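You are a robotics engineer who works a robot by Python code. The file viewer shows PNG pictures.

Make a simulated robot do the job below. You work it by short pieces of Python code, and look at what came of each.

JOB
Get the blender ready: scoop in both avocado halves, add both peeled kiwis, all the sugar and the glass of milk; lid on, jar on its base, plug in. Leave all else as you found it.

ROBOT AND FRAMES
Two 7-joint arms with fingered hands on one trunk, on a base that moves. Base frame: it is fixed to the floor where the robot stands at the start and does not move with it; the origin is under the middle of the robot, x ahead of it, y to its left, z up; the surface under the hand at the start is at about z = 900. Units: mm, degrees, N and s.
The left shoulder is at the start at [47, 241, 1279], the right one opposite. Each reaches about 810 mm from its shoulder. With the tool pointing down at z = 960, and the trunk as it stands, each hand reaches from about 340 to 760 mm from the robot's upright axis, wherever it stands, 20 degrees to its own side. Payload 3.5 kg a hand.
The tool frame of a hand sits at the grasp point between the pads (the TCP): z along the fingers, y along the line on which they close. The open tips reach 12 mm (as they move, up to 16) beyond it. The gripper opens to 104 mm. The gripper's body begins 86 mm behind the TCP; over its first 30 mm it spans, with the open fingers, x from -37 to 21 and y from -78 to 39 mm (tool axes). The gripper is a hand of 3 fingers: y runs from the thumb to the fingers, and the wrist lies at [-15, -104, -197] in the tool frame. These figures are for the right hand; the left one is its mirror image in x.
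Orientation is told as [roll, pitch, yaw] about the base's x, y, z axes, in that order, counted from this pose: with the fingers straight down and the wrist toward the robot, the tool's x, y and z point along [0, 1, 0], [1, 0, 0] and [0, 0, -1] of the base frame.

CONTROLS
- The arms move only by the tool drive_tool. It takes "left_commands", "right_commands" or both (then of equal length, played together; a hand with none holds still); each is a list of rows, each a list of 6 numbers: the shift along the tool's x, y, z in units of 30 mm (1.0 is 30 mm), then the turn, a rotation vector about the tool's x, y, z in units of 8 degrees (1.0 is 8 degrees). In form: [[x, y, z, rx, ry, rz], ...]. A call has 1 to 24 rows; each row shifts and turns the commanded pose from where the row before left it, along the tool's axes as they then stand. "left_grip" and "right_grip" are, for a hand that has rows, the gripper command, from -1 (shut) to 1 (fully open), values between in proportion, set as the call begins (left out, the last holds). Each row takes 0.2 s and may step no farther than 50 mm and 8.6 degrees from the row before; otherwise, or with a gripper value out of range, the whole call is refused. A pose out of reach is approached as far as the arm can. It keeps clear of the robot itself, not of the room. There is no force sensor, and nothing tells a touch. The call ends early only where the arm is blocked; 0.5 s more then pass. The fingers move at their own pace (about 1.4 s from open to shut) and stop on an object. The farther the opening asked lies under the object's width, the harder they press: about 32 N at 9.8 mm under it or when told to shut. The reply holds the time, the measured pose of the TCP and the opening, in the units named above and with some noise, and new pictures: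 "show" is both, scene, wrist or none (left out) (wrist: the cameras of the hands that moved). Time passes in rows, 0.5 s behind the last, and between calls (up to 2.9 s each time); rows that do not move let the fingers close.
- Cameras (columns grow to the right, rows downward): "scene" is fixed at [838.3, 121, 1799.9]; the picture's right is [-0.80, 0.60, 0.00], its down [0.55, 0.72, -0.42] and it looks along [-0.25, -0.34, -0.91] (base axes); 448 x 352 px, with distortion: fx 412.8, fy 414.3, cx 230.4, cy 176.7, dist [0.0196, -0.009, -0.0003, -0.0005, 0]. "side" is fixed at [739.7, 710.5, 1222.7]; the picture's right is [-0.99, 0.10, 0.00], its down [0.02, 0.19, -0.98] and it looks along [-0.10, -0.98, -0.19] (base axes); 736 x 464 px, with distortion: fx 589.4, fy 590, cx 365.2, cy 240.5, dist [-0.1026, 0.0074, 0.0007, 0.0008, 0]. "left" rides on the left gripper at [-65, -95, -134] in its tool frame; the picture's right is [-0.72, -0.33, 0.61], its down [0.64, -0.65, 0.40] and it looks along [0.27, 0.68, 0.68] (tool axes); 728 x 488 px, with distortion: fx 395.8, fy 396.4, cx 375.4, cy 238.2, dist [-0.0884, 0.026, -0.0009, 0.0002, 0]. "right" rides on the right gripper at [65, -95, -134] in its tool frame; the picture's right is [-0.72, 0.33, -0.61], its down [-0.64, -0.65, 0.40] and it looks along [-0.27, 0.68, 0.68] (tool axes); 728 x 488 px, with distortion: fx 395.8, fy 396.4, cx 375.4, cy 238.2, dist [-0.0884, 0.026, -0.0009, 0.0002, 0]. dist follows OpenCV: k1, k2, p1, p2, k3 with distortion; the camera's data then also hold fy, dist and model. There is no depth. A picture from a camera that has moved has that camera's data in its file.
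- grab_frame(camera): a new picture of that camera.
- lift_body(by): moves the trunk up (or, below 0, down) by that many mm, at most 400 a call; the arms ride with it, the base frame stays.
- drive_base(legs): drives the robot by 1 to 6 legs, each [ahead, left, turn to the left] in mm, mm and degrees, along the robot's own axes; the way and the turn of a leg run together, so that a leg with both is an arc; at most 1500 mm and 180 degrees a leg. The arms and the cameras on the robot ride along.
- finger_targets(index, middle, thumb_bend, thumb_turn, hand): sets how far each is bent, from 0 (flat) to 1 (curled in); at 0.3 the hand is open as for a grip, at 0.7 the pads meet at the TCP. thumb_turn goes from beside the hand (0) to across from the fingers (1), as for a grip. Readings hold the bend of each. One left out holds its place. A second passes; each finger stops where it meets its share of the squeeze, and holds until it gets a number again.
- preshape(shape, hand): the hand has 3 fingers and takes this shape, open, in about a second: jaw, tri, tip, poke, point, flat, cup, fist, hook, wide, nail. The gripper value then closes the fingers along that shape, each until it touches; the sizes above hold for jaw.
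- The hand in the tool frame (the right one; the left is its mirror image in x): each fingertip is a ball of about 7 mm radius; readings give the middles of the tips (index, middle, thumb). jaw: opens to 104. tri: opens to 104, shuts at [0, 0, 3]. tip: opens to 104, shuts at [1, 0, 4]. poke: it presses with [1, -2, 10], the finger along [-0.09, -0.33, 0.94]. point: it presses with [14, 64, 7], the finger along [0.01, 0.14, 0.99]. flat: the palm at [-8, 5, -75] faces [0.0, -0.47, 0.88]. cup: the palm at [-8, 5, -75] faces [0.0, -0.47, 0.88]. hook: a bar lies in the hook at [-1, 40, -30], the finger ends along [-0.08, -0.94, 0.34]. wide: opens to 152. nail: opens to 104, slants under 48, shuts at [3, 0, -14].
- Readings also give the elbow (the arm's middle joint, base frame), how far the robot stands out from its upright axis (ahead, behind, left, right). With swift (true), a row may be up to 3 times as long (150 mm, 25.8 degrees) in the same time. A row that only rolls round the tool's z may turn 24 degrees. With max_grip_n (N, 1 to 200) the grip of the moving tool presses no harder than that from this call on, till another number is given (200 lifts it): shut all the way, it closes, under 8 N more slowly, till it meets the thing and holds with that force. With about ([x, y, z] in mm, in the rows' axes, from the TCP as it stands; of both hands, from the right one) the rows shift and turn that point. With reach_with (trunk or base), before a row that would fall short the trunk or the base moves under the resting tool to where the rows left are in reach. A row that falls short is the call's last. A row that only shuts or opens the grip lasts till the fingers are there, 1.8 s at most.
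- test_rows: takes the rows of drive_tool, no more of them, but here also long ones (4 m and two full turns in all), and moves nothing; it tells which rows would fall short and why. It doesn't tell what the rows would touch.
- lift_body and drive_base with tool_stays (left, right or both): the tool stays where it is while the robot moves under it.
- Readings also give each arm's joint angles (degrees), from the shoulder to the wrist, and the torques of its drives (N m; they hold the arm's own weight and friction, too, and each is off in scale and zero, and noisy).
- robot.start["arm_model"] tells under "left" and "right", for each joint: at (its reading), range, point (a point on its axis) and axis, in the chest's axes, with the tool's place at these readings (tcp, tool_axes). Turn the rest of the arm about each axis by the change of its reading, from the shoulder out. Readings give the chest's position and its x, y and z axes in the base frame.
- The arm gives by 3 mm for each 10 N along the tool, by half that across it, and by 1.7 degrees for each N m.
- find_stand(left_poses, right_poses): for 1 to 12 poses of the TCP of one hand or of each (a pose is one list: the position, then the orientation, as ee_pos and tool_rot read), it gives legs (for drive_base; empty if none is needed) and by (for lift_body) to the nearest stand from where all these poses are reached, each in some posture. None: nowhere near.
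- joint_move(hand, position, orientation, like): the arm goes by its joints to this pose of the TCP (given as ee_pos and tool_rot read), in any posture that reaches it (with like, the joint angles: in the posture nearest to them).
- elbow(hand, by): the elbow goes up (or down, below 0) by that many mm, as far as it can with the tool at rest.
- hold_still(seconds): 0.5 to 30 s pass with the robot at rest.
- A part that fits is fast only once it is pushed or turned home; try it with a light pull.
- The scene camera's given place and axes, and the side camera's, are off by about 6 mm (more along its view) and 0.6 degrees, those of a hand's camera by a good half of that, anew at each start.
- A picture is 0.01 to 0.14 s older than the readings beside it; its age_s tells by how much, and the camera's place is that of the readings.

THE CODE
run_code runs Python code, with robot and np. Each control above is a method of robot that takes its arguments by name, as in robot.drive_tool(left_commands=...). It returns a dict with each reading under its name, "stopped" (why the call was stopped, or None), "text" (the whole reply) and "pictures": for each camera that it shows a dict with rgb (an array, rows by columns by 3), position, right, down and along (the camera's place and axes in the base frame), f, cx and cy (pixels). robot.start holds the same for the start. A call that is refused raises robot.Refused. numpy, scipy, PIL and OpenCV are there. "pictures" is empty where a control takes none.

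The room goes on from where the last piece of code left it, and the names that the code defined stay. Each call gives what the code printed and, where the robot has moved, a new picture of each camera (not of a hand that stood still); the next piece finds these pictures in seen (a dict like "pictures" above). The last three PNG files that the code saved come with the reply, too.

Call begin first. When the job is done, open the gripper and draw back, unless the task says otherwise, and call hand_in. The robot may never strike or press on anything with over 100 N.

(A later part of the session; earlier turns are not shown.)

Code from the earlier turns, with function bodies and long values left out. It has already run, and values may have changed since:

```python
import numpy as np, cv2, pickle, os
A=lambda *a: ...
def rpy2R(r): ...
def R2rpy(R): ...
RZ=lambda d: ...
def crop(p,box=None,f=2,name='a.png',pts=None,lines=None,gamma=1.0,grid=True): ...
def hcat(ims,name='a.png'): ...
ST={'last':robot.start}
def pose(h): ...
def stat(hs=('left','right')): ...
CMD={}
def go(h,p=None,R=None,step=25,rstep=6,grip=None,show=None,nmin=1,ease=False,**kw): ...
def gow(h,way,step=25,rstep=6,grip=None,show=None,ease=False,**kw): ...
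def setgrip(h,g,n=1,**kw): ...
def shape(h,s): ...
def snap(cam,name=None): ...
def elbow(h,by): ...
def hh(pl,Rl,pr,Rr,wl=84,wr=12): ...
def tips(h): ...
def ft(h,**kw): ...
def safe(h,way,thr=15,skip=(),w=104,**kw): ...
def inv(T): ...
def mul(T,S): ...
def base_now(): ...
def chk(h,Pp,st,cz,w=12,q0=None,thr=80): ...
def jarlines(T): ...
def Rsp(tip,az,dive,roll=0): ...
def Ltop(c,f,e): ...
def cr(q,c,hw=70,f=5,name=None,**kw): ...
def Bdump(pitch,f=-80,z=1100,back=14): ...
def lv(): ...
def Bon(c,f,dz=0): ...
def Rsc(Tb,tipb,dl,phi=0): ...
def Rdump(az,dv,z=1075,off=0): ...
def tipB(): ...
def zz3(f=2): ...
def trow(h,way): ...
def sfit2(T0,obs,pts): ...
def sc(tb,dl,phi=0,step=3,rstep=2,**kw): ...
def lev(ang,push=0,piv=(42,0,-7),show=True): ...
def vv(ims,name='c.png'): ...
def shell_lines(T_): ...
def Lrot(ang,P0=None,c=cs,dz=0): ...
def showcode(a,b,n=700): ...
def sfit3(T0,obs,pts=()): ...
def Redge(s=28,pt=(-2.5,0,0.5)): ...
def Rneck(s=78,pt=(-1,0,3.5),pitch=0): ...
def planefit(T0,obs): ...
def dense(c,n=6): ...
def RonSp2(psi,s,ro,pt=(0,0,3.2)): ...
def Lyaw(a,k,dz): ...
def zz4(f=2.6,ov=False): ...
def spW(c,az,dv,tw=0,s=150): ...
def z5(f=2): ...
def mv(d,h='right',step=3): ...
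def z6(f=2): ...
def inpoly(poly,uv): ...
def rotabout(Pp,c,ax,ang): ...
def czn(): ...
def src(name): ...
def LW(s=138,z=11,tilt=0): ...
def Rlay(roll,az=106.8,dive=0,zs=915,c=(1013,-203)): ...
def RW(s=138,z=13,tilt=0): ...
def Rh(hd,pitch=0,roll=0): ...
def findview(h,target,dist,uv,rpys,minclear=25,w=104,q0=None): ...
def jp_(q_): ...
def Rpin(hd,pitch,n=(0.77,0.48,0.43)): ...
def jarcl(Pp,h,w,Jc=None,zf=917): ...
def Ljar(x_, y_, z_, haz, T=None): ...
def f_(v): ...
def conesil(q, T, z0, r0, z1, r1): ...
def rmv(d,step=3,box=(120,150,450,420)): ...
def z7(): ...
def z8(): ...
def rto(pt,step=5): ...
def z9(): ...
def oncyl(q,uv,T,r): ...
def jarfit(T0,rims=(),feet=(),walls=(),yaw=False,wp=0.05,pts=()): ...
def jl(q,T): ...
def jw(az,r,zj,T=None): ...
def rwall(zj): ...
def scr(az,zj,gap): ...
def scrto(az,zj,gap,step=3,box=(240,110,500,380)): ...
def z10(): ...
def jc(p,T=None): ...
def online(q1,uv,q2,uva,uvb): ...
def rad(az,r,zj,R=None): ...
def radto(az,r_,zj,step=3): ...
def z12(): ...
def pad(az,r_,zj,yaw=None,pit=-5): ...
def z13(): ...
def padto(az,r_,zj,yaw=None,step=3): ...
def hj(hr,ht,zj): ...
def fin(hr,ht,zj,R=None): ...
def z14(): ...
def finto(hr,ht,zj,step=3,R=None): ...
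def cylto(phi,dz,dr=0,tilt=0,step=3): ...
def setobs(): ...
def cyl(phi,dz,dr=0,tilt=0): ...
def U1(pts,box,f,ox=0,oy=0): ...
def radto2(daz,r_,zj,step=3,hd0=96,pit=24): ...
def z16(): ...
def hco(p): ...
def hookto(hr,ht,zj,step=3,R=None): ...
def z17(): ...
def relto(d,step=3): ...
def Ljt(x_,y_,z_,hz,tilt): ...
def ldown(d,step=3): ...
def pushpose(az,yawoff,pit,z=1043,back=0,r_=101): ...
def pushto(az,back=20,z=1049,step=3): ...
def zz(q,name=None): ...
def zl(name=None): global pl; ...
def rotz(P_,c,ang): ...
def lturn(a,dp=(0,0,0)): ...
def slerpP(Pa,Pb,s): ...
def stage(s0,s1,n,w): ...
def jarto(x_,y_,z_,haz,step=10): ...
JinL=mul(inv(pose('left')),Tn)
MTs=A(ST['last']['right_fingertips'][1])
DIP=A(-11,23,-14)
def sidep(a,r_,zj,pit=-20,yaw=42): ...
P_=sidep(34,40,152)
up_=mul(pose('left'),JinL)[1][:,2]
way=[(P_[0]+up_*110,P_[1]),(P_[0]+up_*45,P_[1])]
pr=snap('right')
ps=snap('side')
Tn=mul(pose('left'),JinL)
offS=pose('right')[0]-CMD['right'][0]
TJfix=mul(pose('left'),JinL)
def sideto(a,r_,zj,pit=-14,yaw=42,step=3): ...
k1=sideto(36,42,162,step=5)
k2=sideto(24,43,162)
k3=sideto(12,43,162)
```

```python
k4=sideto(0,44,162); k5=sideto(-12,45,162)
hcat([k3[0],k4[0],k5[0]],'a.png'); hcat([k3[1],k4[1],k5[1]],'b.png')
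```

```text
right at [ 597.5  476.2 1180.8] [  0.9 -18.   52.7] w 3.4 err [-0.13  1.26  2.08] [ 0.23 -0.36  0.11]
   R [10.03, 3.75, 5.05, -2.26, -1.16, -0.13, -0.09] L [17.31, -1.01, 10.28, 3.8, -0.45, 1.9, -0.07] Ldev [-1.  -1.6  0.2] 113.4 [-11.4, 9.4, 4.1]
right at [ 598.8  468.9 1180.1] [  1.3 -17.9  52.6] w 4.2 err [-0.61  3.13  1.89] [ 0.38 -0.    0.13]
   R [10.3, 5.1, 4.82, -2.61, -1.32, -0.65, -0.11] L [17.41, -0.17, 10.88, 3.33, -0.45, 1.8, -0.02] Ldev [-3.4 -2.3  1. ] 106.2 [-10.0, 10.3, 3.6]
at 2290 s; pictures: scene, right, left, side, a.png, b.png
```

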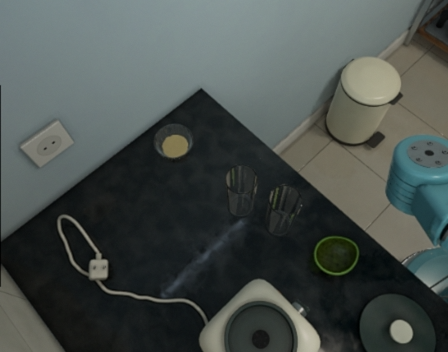

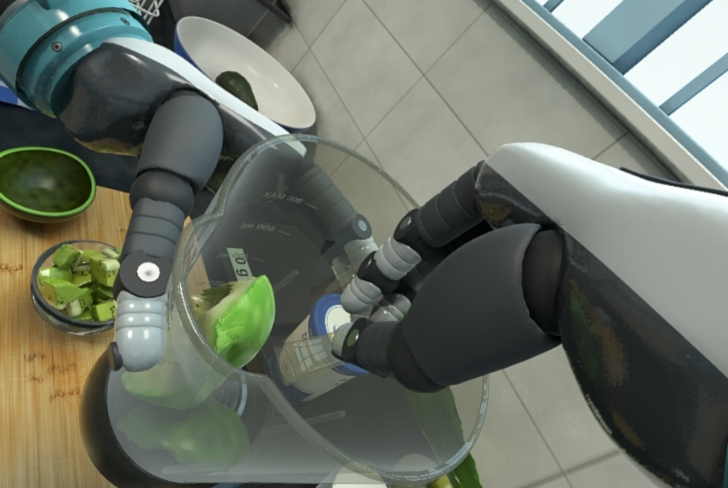

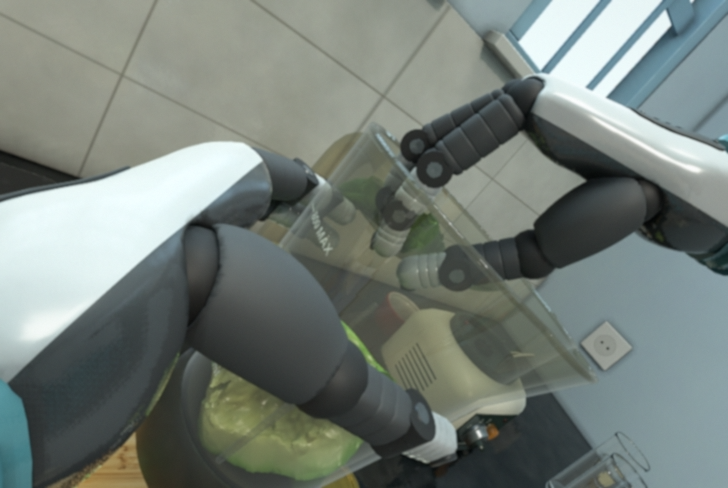

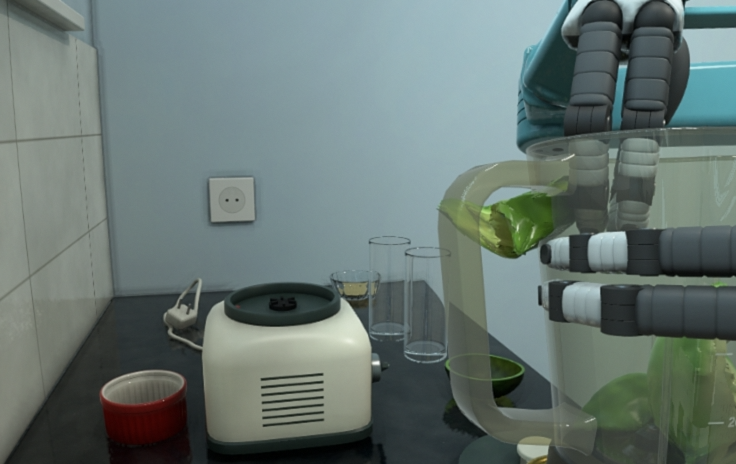

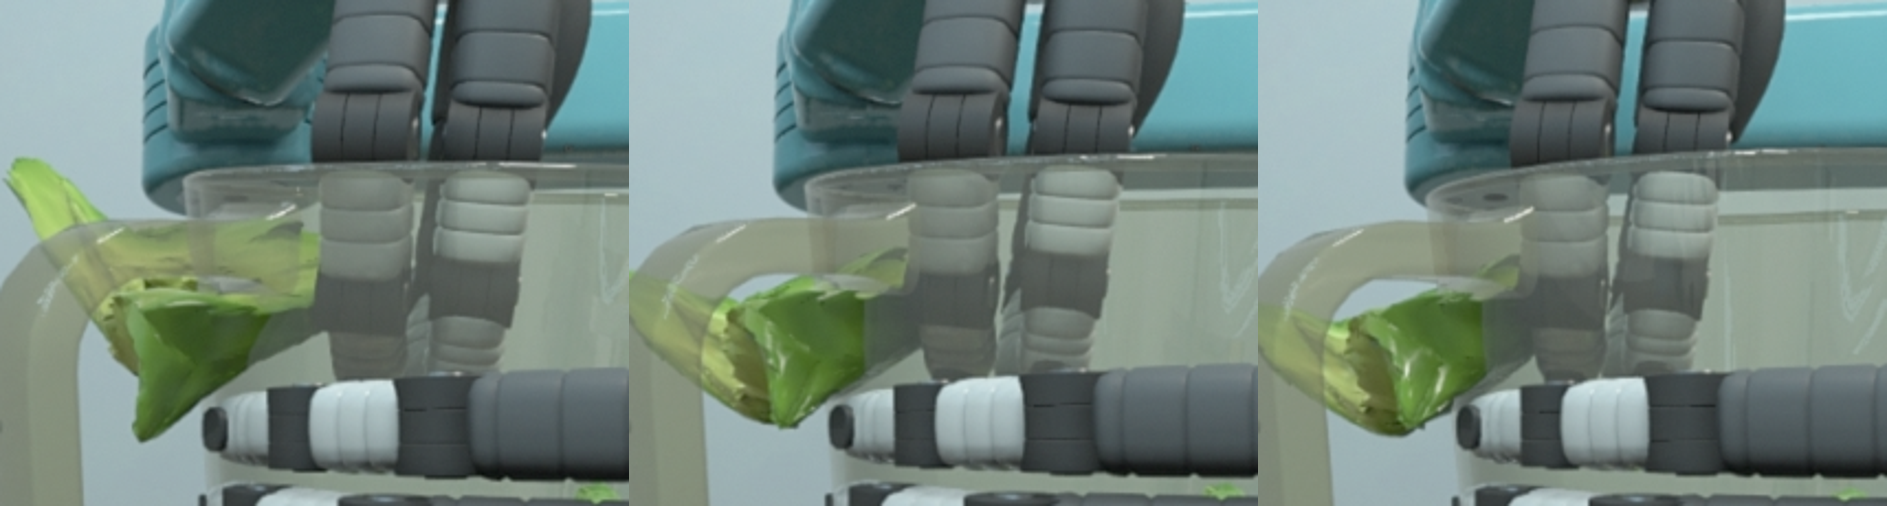

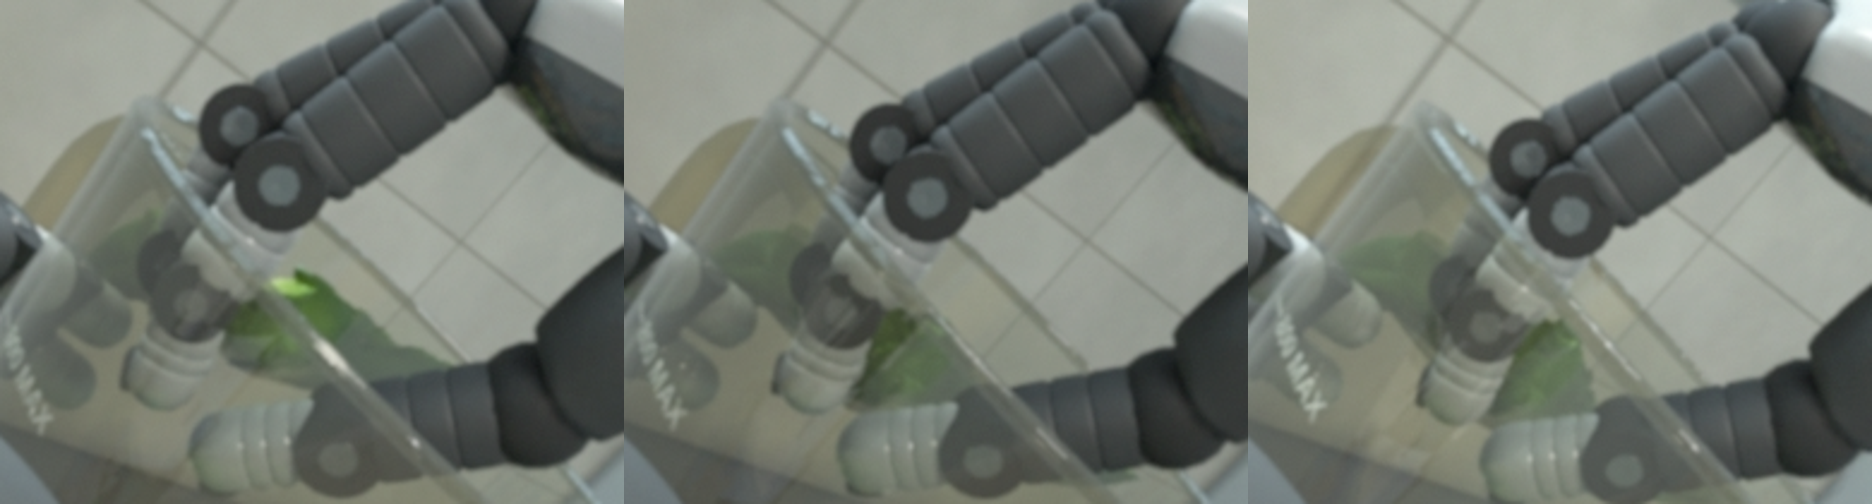

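```python
k6=sideto(30,42,163); k7=sideto(62,44,164,step=2)
print(ST['last']['left_fingertips'])
k8=sideto(66,49,164,step=2); print(ST['last']['left_fingertips'])
hcat([k6[0],k7[0],k8[0]],'a.png'); hcat([k6[1],k7[1],k8[1]],'b.png')
```

```text
right at [ 588.7  494.9 1182.3] [  1.4 -17.7  51.9] w 4.2 err [2.54 0.86 1.69] [ 0.28  0.19 -0.54]
   R [11.17, -0.36, 4.54, 0.32, -0.44, 0.79, 0.06] L [16.07, -2.33, 10.09, 4.36, -0.47, 1.88, -0.1] Ldev [-2.8  0.4  0.5] 113.3 [-10.5, 7.9, 2.9]
right at [ 569.7  508.9 1183.1] [  1.3 -17.7  51.9] w 3.7 err [2.36 0.35 1.05] [ 0.22  0.12 -0.57]
   R [11.17, -0.33, 4.23, 0.56, -0.36, 0.83, 0.1] L [16.33, -2.87, 9.77, 3.8, -0.35, 1.64, -0.1] Ldev [-3.1  0.3  0.7] 106.0 [-10.3, 8.9, 4.2]
[[-3.4, 66.6, -2.6], [13.5, 65.0, 2.1], [0.8, -54.1, 2.9]]
right at [ 567.8  513.3 1183.7] [  1.5 -17.6  51.7] w 4.3 err [ 2.29 -0.91  1.35] [ 0.26  0.33 -0.71]
   R [11.36, -1.96, 4.89, 0.98, -0.19, 1.6, 0.12] L [15.61, -3.94, 9.13, 4.88, -0.47, 1.95, -0.19] Ldev [-2.7  2.8  2.7] 105.9 [-10.3, 8.9, 4.2]
[[-3.4, 66.6, -2.6], [11.6, 64.9, 2.2], [-0.5, -54.1, 2.5]]
at 2296 s; pictures: scene, right, left, side, a.png, b.png
```

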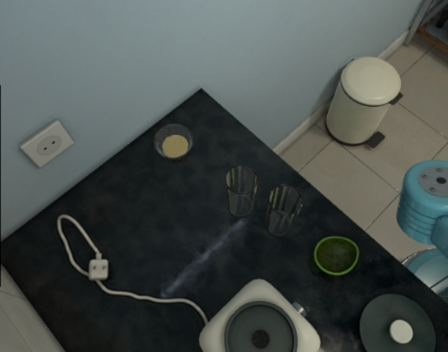

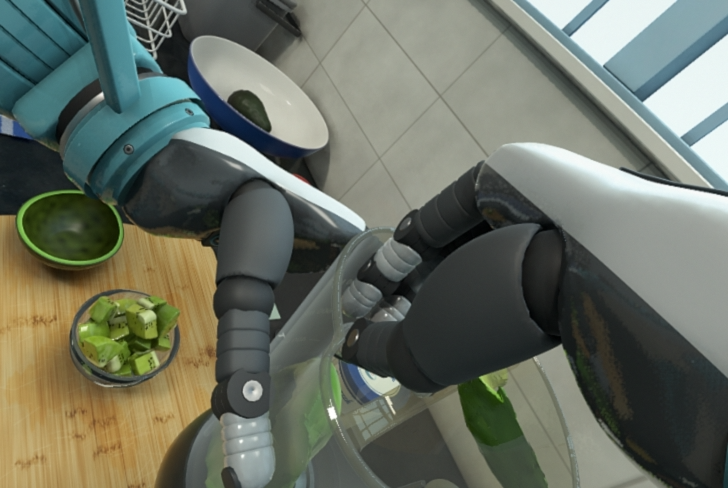

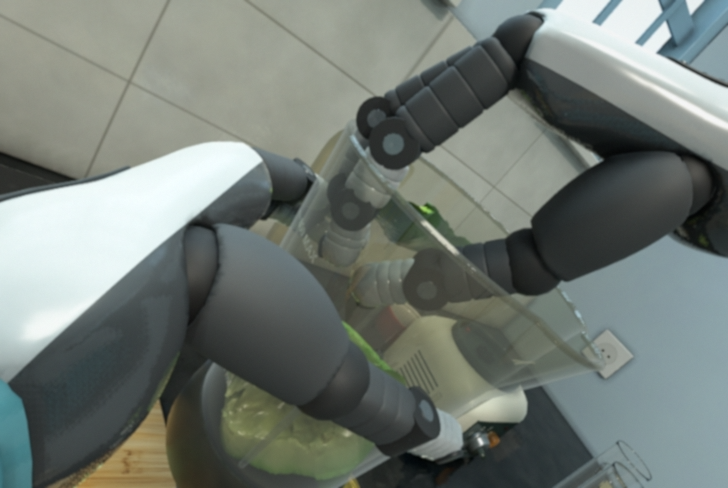

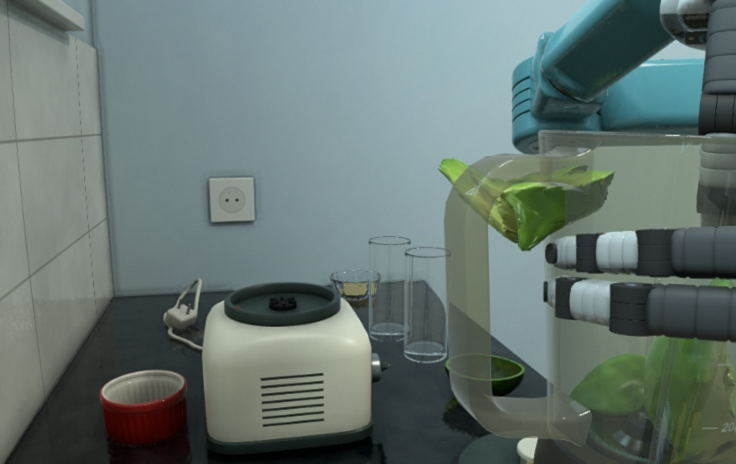

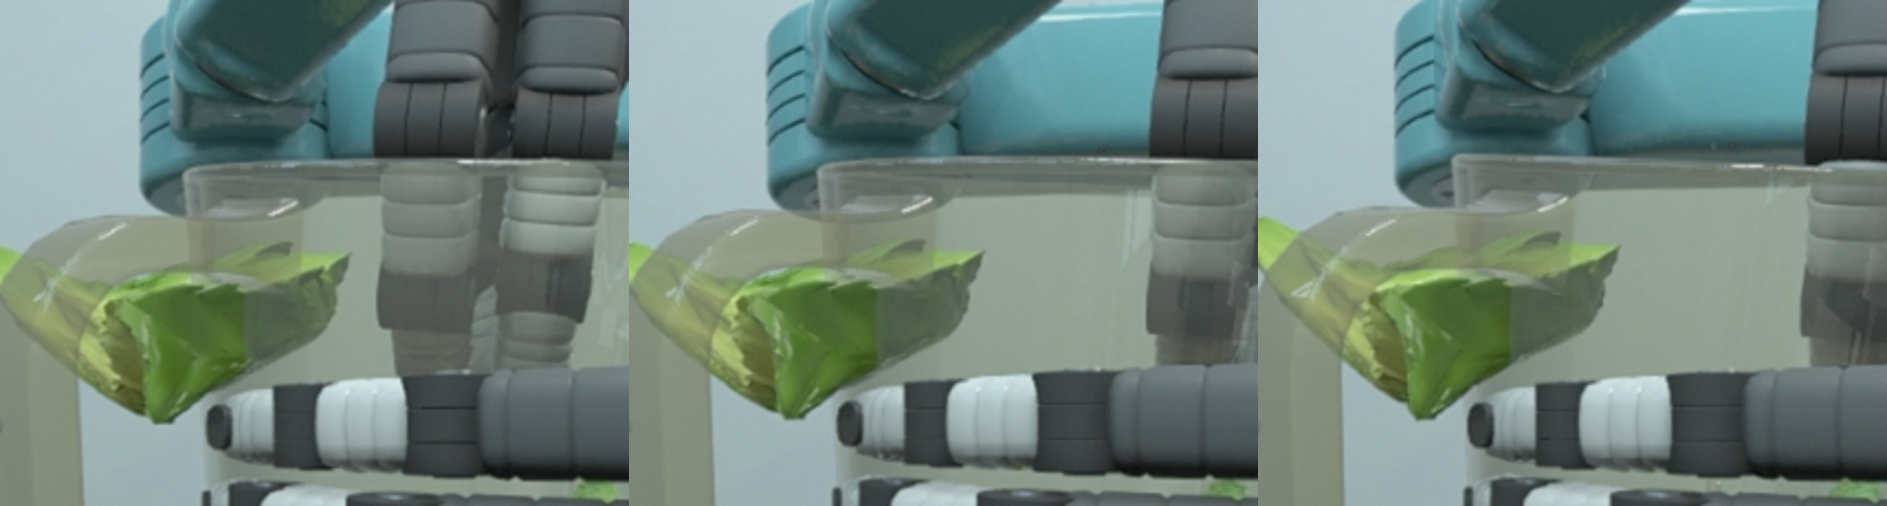

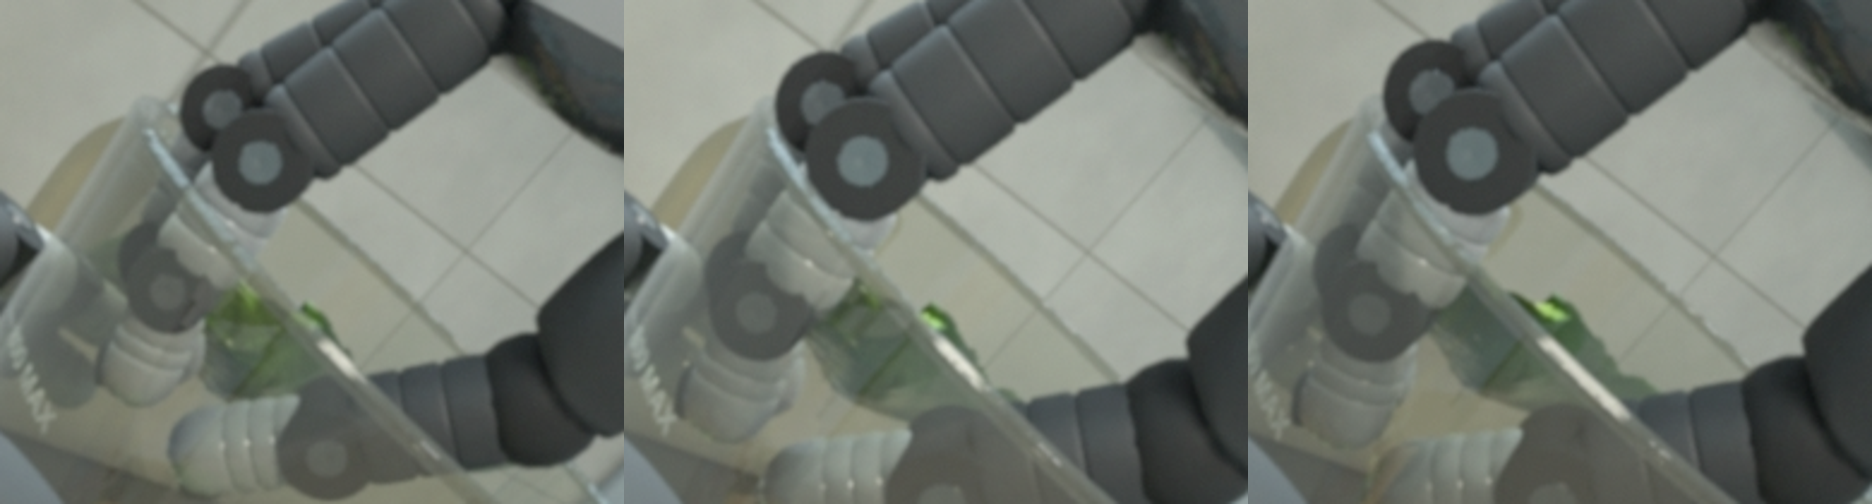

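```python
sideto(50,30,170,step=4); up_=TJfix[1][:,2]
go('right',CMD['right'][0]+A(0,0,110),CMD['right'][1],step=15)
Tn=mul(pose('left'),JinL); print(Tn[0],Tn[1][:,2],np.degrees(np.arctan2(-Tn[1][1,0],-Tn[1][0,0])))
def Rgrasp(T_,a=85,zj=85,deep=8,back=0,pit=3):
    R=T_[1]@RZ(180)@Rh(a,pit); return (T_[0]+T_[1][:,2]*zj+T_[1]@RZ(180+a)@A(deep-back,0,0),R)
for back in (170,100,0):
    P_=Rgrasp(Tn,back=back); print(back,P_[0].round(),R2rpy(P_[1]).round(),chk('right',P_,base_now(),czn(),w=120,thr=40,q0=A([60,30,-50,90,120,-30,-40])),hh(*CMD['left'],*P_,113,120))
stat()
P_=Rgrasp(Tn,back=170)
way=[(A(600,330,1290),CMD['right'][1]),(A(600,290,1230),slerpP(CMD['right'],P_,0.5)[1]),P_]
print(trow('right',way+[Rgrasp(Tn)]))
```

```text
right at [ 570.   492.1 1188.8] [  1.3 -17.6  52.1] w 4.5 err [ 1.16 -0.27  1.69] [ 0.14  0.18 -0.37]
   R [10.27, 1.33, 4.95, -0.22, -0.5, 0.61, 0.1] L [16.35, -0.73, 10.16, 2.92, -0.31, 1.29, 0.03] Ldev [-2.6  2.1  2.6] 106.0 [-10.3, 8.9, 4.2]
right at [ 571.1  493.1 1299.6] [  1.3 -17.4  52.1] w 4.5 err [2.26 0.73 2.49] [-0.02  0.3  -0.37]
[ 581.46  485.96 1038.6 ] [-0.02 -0.06  1.  ] 11.278789606166782
170 [ 597.  320. 1114.] [90. -2.  6.] ([-16, 63, 9, 112, 162, -24, -12], 0.0, {}) (136, 'hand8', 'hand8')
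100 [ 590.  390. 1118.] [90. -2.  6.] ([-1, 63, -9, 118, 159, -10, -11], 0.1, {'jar': (29, 'hand8')}) (69, 'hand8', 'hand8')
0 [ 579.  489. 1124.] [90. -2.  6.] ([31, 60, -46, 121, 145, 10, 3], 0.1, {'jar': (-27, 'hand5'), 'jarh': (1, 'hand8')}) (7, 'hand8', 'hand7')
left [570.7, 482.4, 1161.6] [-81.9, -3.5, 8.0] w 112.6 q [75.0, 24.7, -82.3, 100.7, 16.0, -11.9, 138.3] elb [255.3, 871.0, 1165.4]
right [571.1, 493.1, 1299.6] [1.3, -17.4, 52.1] w 4.5 q [100.2, 45.2, -55.6, 112.5, 77.2, -78.6, 36.0] elb [480.3, 123.4, 1296.3]
t 2300.3 base [68.9, 440.2, 20.3] chest [99.7, 451.7, 1261.0]
every row is in reach
right fingertips at the last pose, as now bent (base frame): [[589.0, 494.0, 1132.0], [590.0, 494.0, 1115.0], [571.0, 491.0, 1126.0]]
at 2300 s; pictures: scene, right, left, side
```

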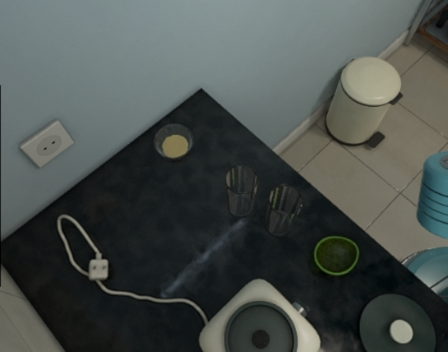

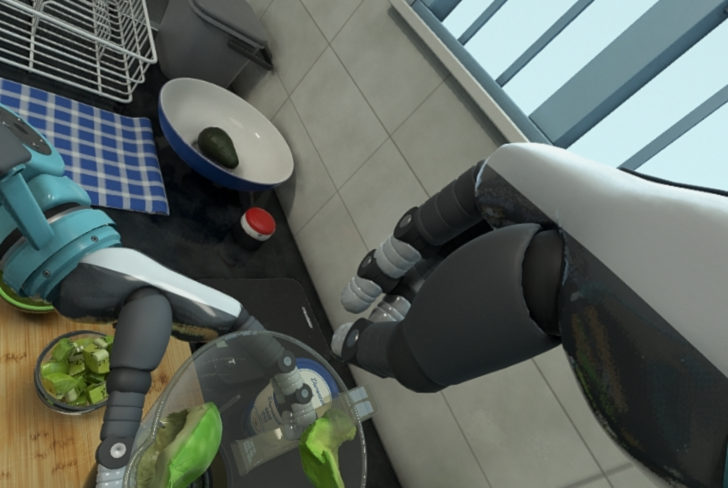

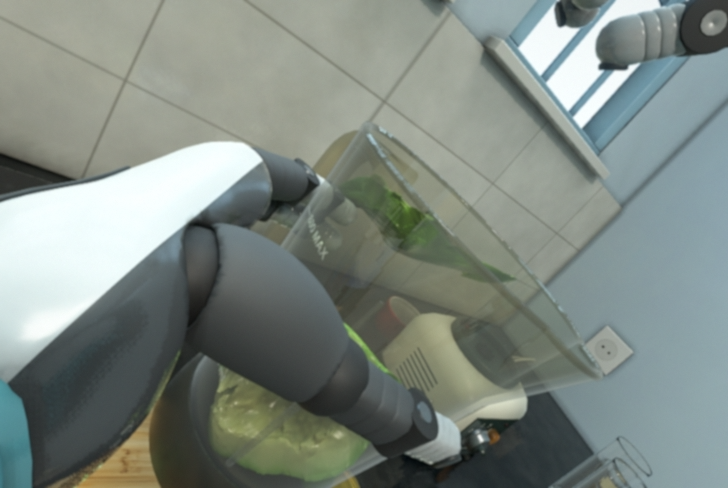

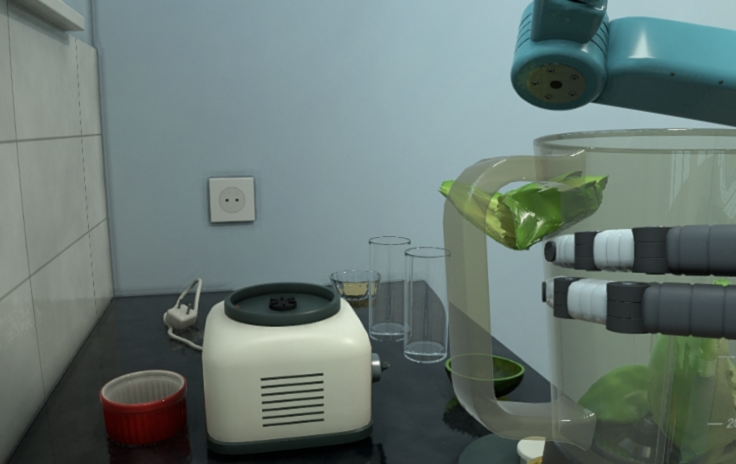

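```python
go('right',A(600,330,1300),CMD['right'][1],step=20)
jarto(590,470,1075,11)
Tn=mul(pose('left'),JinL)
shape('right','wide'); setgrip('right',124/76-1,2,max_grip_n=200)
P_=Rgrasp(Tn,back=170)
way=[(A(605,285,1240),slerpP(CMD['right'],P_,0.55)[1]),(P_[0]+A(0,-10,15),P_[1]),Rgrasp(Tn,back=150)]
safe('right',way,thr=15,w=124,step=20); stat()
pr=snap('right'); ps=snap('side'); pl=snap('left'); Tn=mul(pose('left'),JinL)
crop(pr,None,2,'a.png',gamma=0.8,lines=jarlines(Tn)); crop(ps,(380,0,736,464),2.5,'b.png',gamma=0.8,lines=jarlines(Tn))
```

```text
right at [ 601.2  332.8 1302.6] [  1.4 -17.6  52.2] w 4.5 err [1.2 2.8 2.6] [ 0.2   0.26 -0.24]
left at [ 580.7  473.7 1199.4] [-85.4  -1.9   7. ] w 112.2 err [-1.44 -0.28  1.19] [-0.2  -0.25 -0.82]
right at [ 601.1  333.1 1302.6] [  1.3 -17.7  52.1] w 123.7 err [1.1 3.1 2.6] [ 0.22  0.12 -0.37]
Traceback (most recent call last):
  File "code600", line 7, in <module>
    safe('right',way,thr=15,w=124,step=20); stat()
    ~~~~^^^^^^^^^^^^^^^^^^^^^^^^^^^^^^^^^^
  File "code44", line 10, in safe
    if bad or worst>3: raise RuntimeError('unsafe %s ikerr %.1f q %s'%(bad,worst,np.round(q)))
                       ^^^^^^^^^^^^^^^^^^^^^^^^^^^^^^^^^^^^^^^^^^^^^^^^^^^^^^^^^^^^^^^^^^^^^^^
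RuntimeError: unsafe {} ikerr 10.9 q [ 142.  103. -147.  121.  164.  -14.   -1.]
at 2306 s; pictures: scene, right, left, side
```

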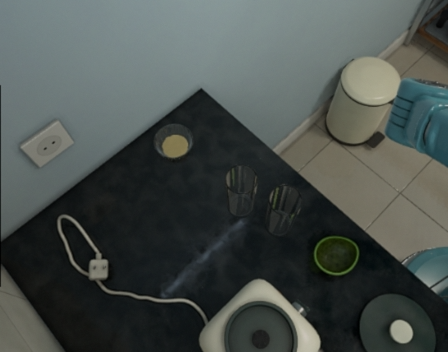

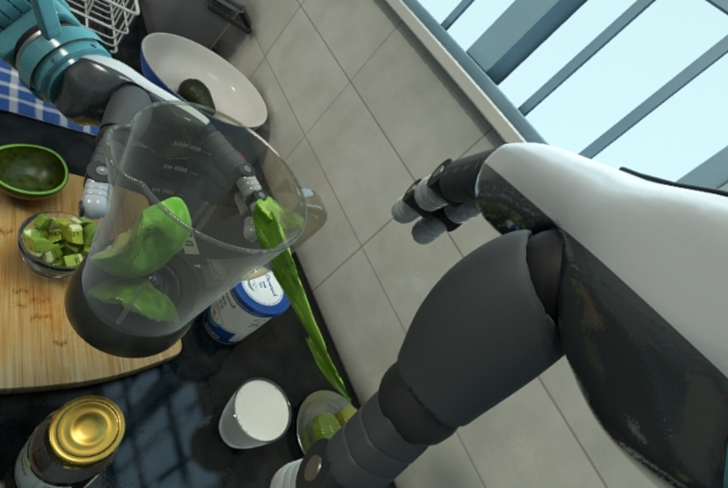

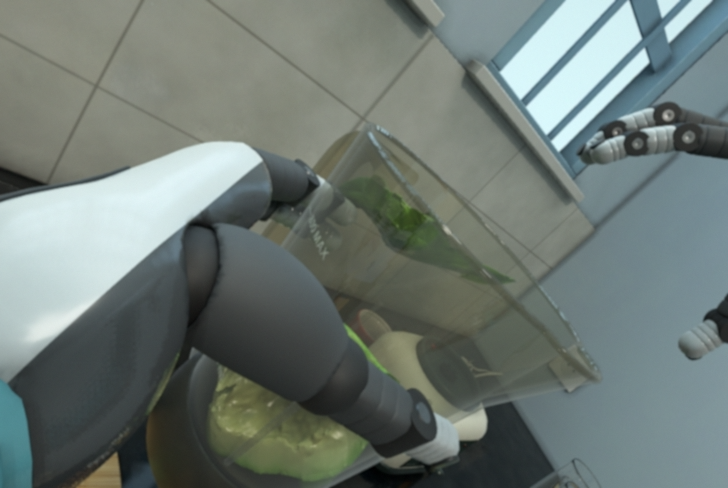

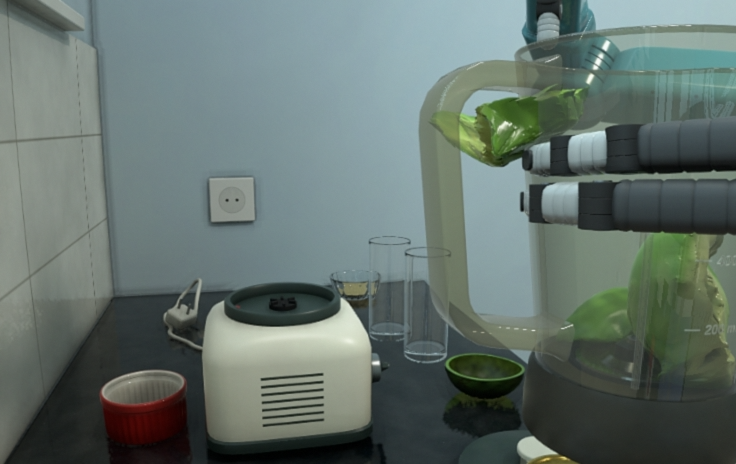

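```python
stat('right')
elbow('right',-120); stat('right')
safe('right',[(A(620,290,1260),slerpP(CMD['right'],P_,0.5)[1])],thr=15,w=124,step=20); stat('right')
elbow('right',-100); stat('right')
Tn=mul(pose('left'),JinL); P_=Rgrasp(Tn,back=160)
safe('right',[(P_[0]+A(0,-15,15),P_[1]),P_],thr=15,w=124,step=20); stat()
pr=snap('right'); ps=snap('side'); pl=snap('left'); Tn=mul(pose('left'),JinL)
crop(pr,None,2,'a.png',gamma=0.8,lines=jarlines(Tn)); crop(ps,(380,0,736,464),2.5,'b.png',gamma=0.8,lines=jarlines(Tn))
```

```text
right [601.1, 333.1, 1302.6] [1.3, -17.7, 52.1] w 123.7 q [97.3, 70.9, -49.3, 110.2, 97.6, -75.5, 11.8] elb [409.5, 14.2, 1276.4]
t 2306.5 base [68.9, 440.2, 20.3] chest [100.7, 453.8, 1254.1]
right [600.8, 332.6, 1302.5] [1.4, -17.7, 52.1] w 123.5 q [72.5, 41.1, -1.8, 110.2, 74.9, -110.3, 9.6] elb [475.8, 124.7, 1193.2]
t 2308.2 base [68.9, 440.2, 20.3] chest [100.5, 453.5, 1253.7]
right at [ 620.3  291.3 1262.8] [ 46.9 -17.7  24.3] w 123.5 err [0.3 1.3 2.8] [ 0.11  0.38 -0.51]
right [620.3, 291.3, 1262.8] [46.9, -17.7, 24.3] w 123.5 q [42.4, 46.7, 19.8, 106.1, 89.4, -89.4, 28.3] elb [414.0, 71.2, 1107.0]
t 2310.1 base [68.9, 440.2, 20.3] chest [100.6, 452.1, 1256.4]
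right [619.9, 291.4, 1263.0] [46.7, -17.8, 24.6] w 123.5 q [45.5, 41.5, 22.3, 106.1, 85.3, -95.6, 28.2] elb [423.2, 93.9, 1103.1]
t 2310.9 base [68.9, 440.2, 20.3] chest [99.6, 451.8, 1255.7]
right at [ 601.7  319.2 1165. ] [86.7 -0.2  4.6] w 123.5 err [-0.15  0.4   2.07] [-0.09  0.12 -0.58]
left [580.3, 474.7, 1200.4] [-85.4, -2.0, 7.1] w 112.9 q [81.2, 23.3, -82.9, 99.3, 20.8, -10.8, 142.2] elb [267.2, 869.3, 1184.8]
right [601.7, 319.2, 1165.0] [86.7, -0.2, 4.6] w 123.5 q [18.3, 13.9, 38.5, 118.3, 81.0, -82.0, 46.1] elb [317.3, 180.3, 976.1]
t 2313.3 base [68.9, 440.2, 20.3] chest [99.9, 452.1, 1255.3]
at 2313 s; pictures: scene, right, side, a.png, b.png
```

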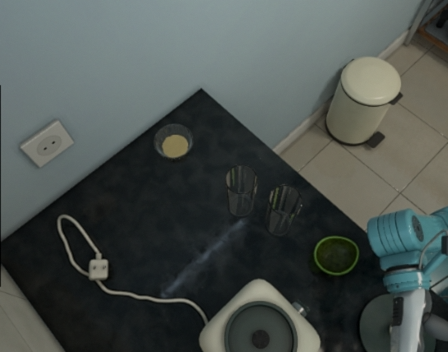

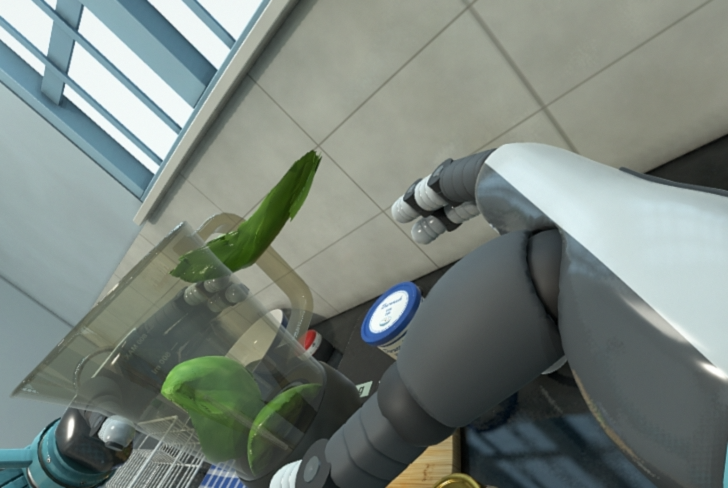

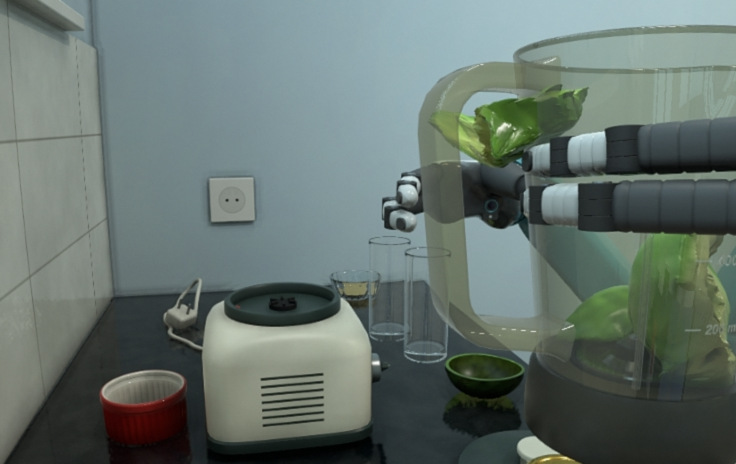

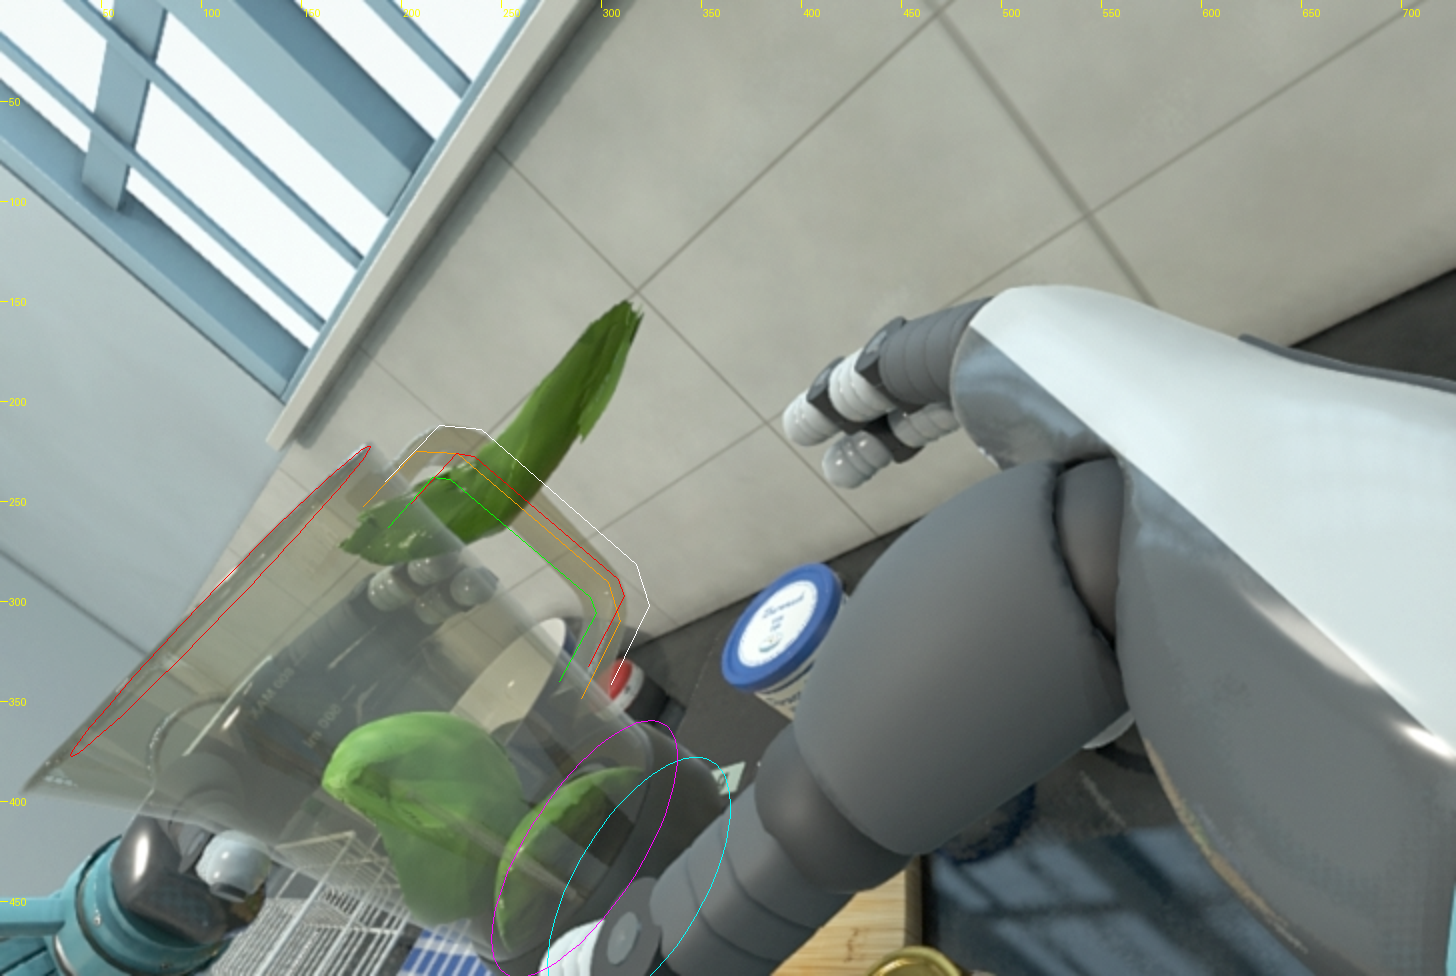

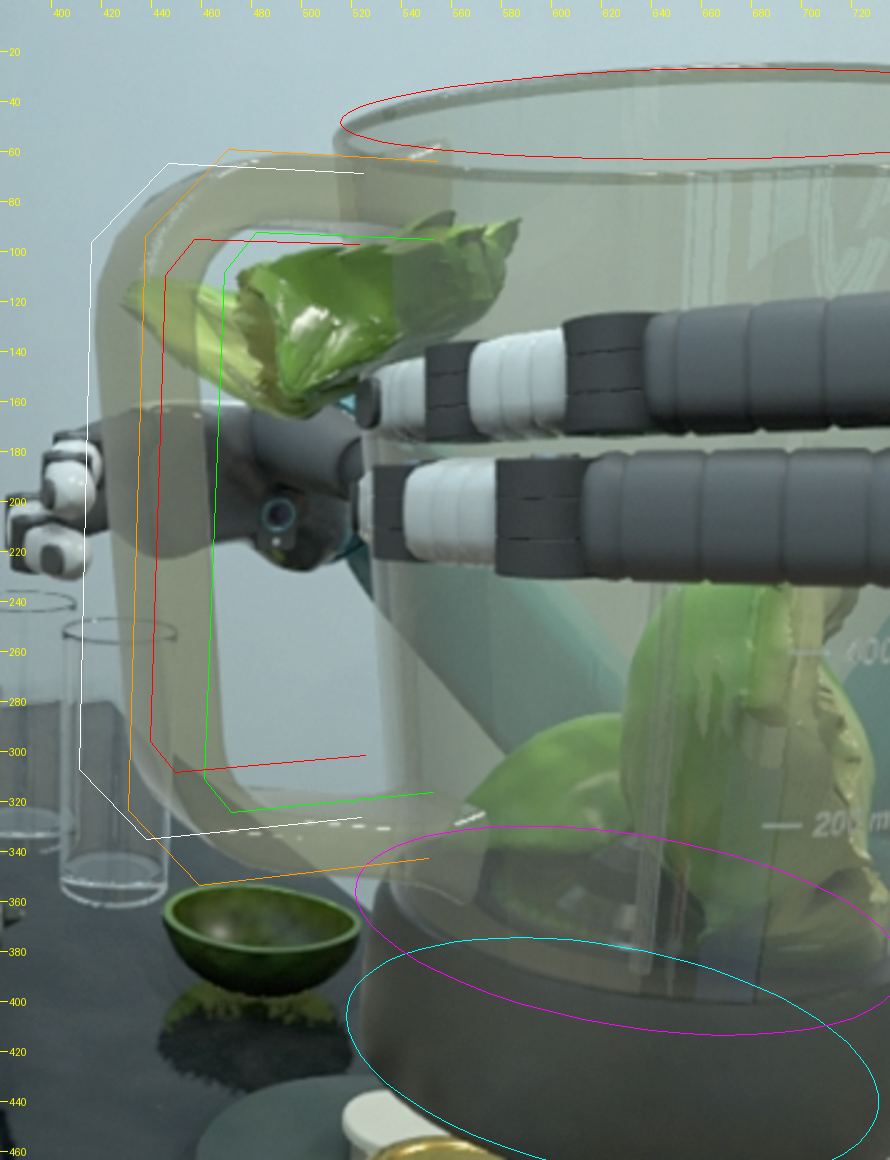

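```python
bsd=(380,0,736,464)
rims=[(ps,U1([(335,140),(380,108),(480,84),(600,69),(750,64),(880,70),(450,168),(600,177),(750,176),(880,170)],bsd,2.5)),
      (pr,U1([(370,445),(230,572),(130,675)],(0,0),2))]
walls=[(ps,U1([(345,240),(372,540),(385,720)],bsd,2.5)),(pr,U1([(510,595),(600,695),(290,870),(400,920)],(0,0),2))]
feet=[(pr,U1([(722,778),(724,800)],(0,0),2)),(ps,U1([(361,1020),(390,1090),(450,1135)],bsd,2.5)),(pl,[(146,420),(150,390),(150,455)])]
Tn=jarfit(Tn,rims,feet,walls,wp=0.05); print(Tn[0],Tn[1][:,2]); JinL=mul(inv(pose('left')),Tn); setobs()
print([jc(t) for t in tips('left')])
elbow('right',70); stat('right')
offG=pose('right')[0]-CMD['right'][0]
P_=Rgrasp(mul(pose('left'),JinL),back=45,zj=84); safe('right',[(P_[0]-offG,P_[1])],thr=15,skip=('jar','jarh'),w=124,step=12)
pr=snap('right'); ps=snap('side'); Tn=mul(pose('left'),JinL)
print([jc(t) for t in tips('right')])
crop(pr,(100,100,550,488),3,'a.png',gamma=0.8,lines=jarlines(Tn)); crop(ps,bsd,2.5,'b.png',gamma=0.8,lines=jarlines(Tn))
```

```text
[-1.1  0.  -1.1  2.2 -0.1] rms 3.18
[ 587.95  474.7  1076.28] [-0.01 -0.04  1.  ]
['az 15 r 60 zj 130 (wall 57)', 'az 11 r 60 zj 112 (wall 55)', 'az -175 r 60 zj 122 (wall 56)']
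right [602.2, 319.3, 1165.3] [86.6, -0.2, 4.7] w 123.5 q [-2.8, 45.2, 23.9, 118.2, 102.8, -43.4, 44.7] elb [275.1, 23.8, 1046.9]
t 2314.8 base [68.9, 440.2, 20.3] chest [99.9, 452.2, 1255.5]
right at [ 592.3  435.3 1158.8] [88.9 -0.7  4.8] w 123.5 err [1.86 0.71 2.43] [-0.08 -0.07 -0.46]
['az -23 r 81 zj 90 (wall 53)', 'az -23 r 80 zj 73 (wall 52)', 'az -144 r 78 zj 84 (wall 53)']
at 2317 s; pictures: scene, right, side, a.png, b.png
```

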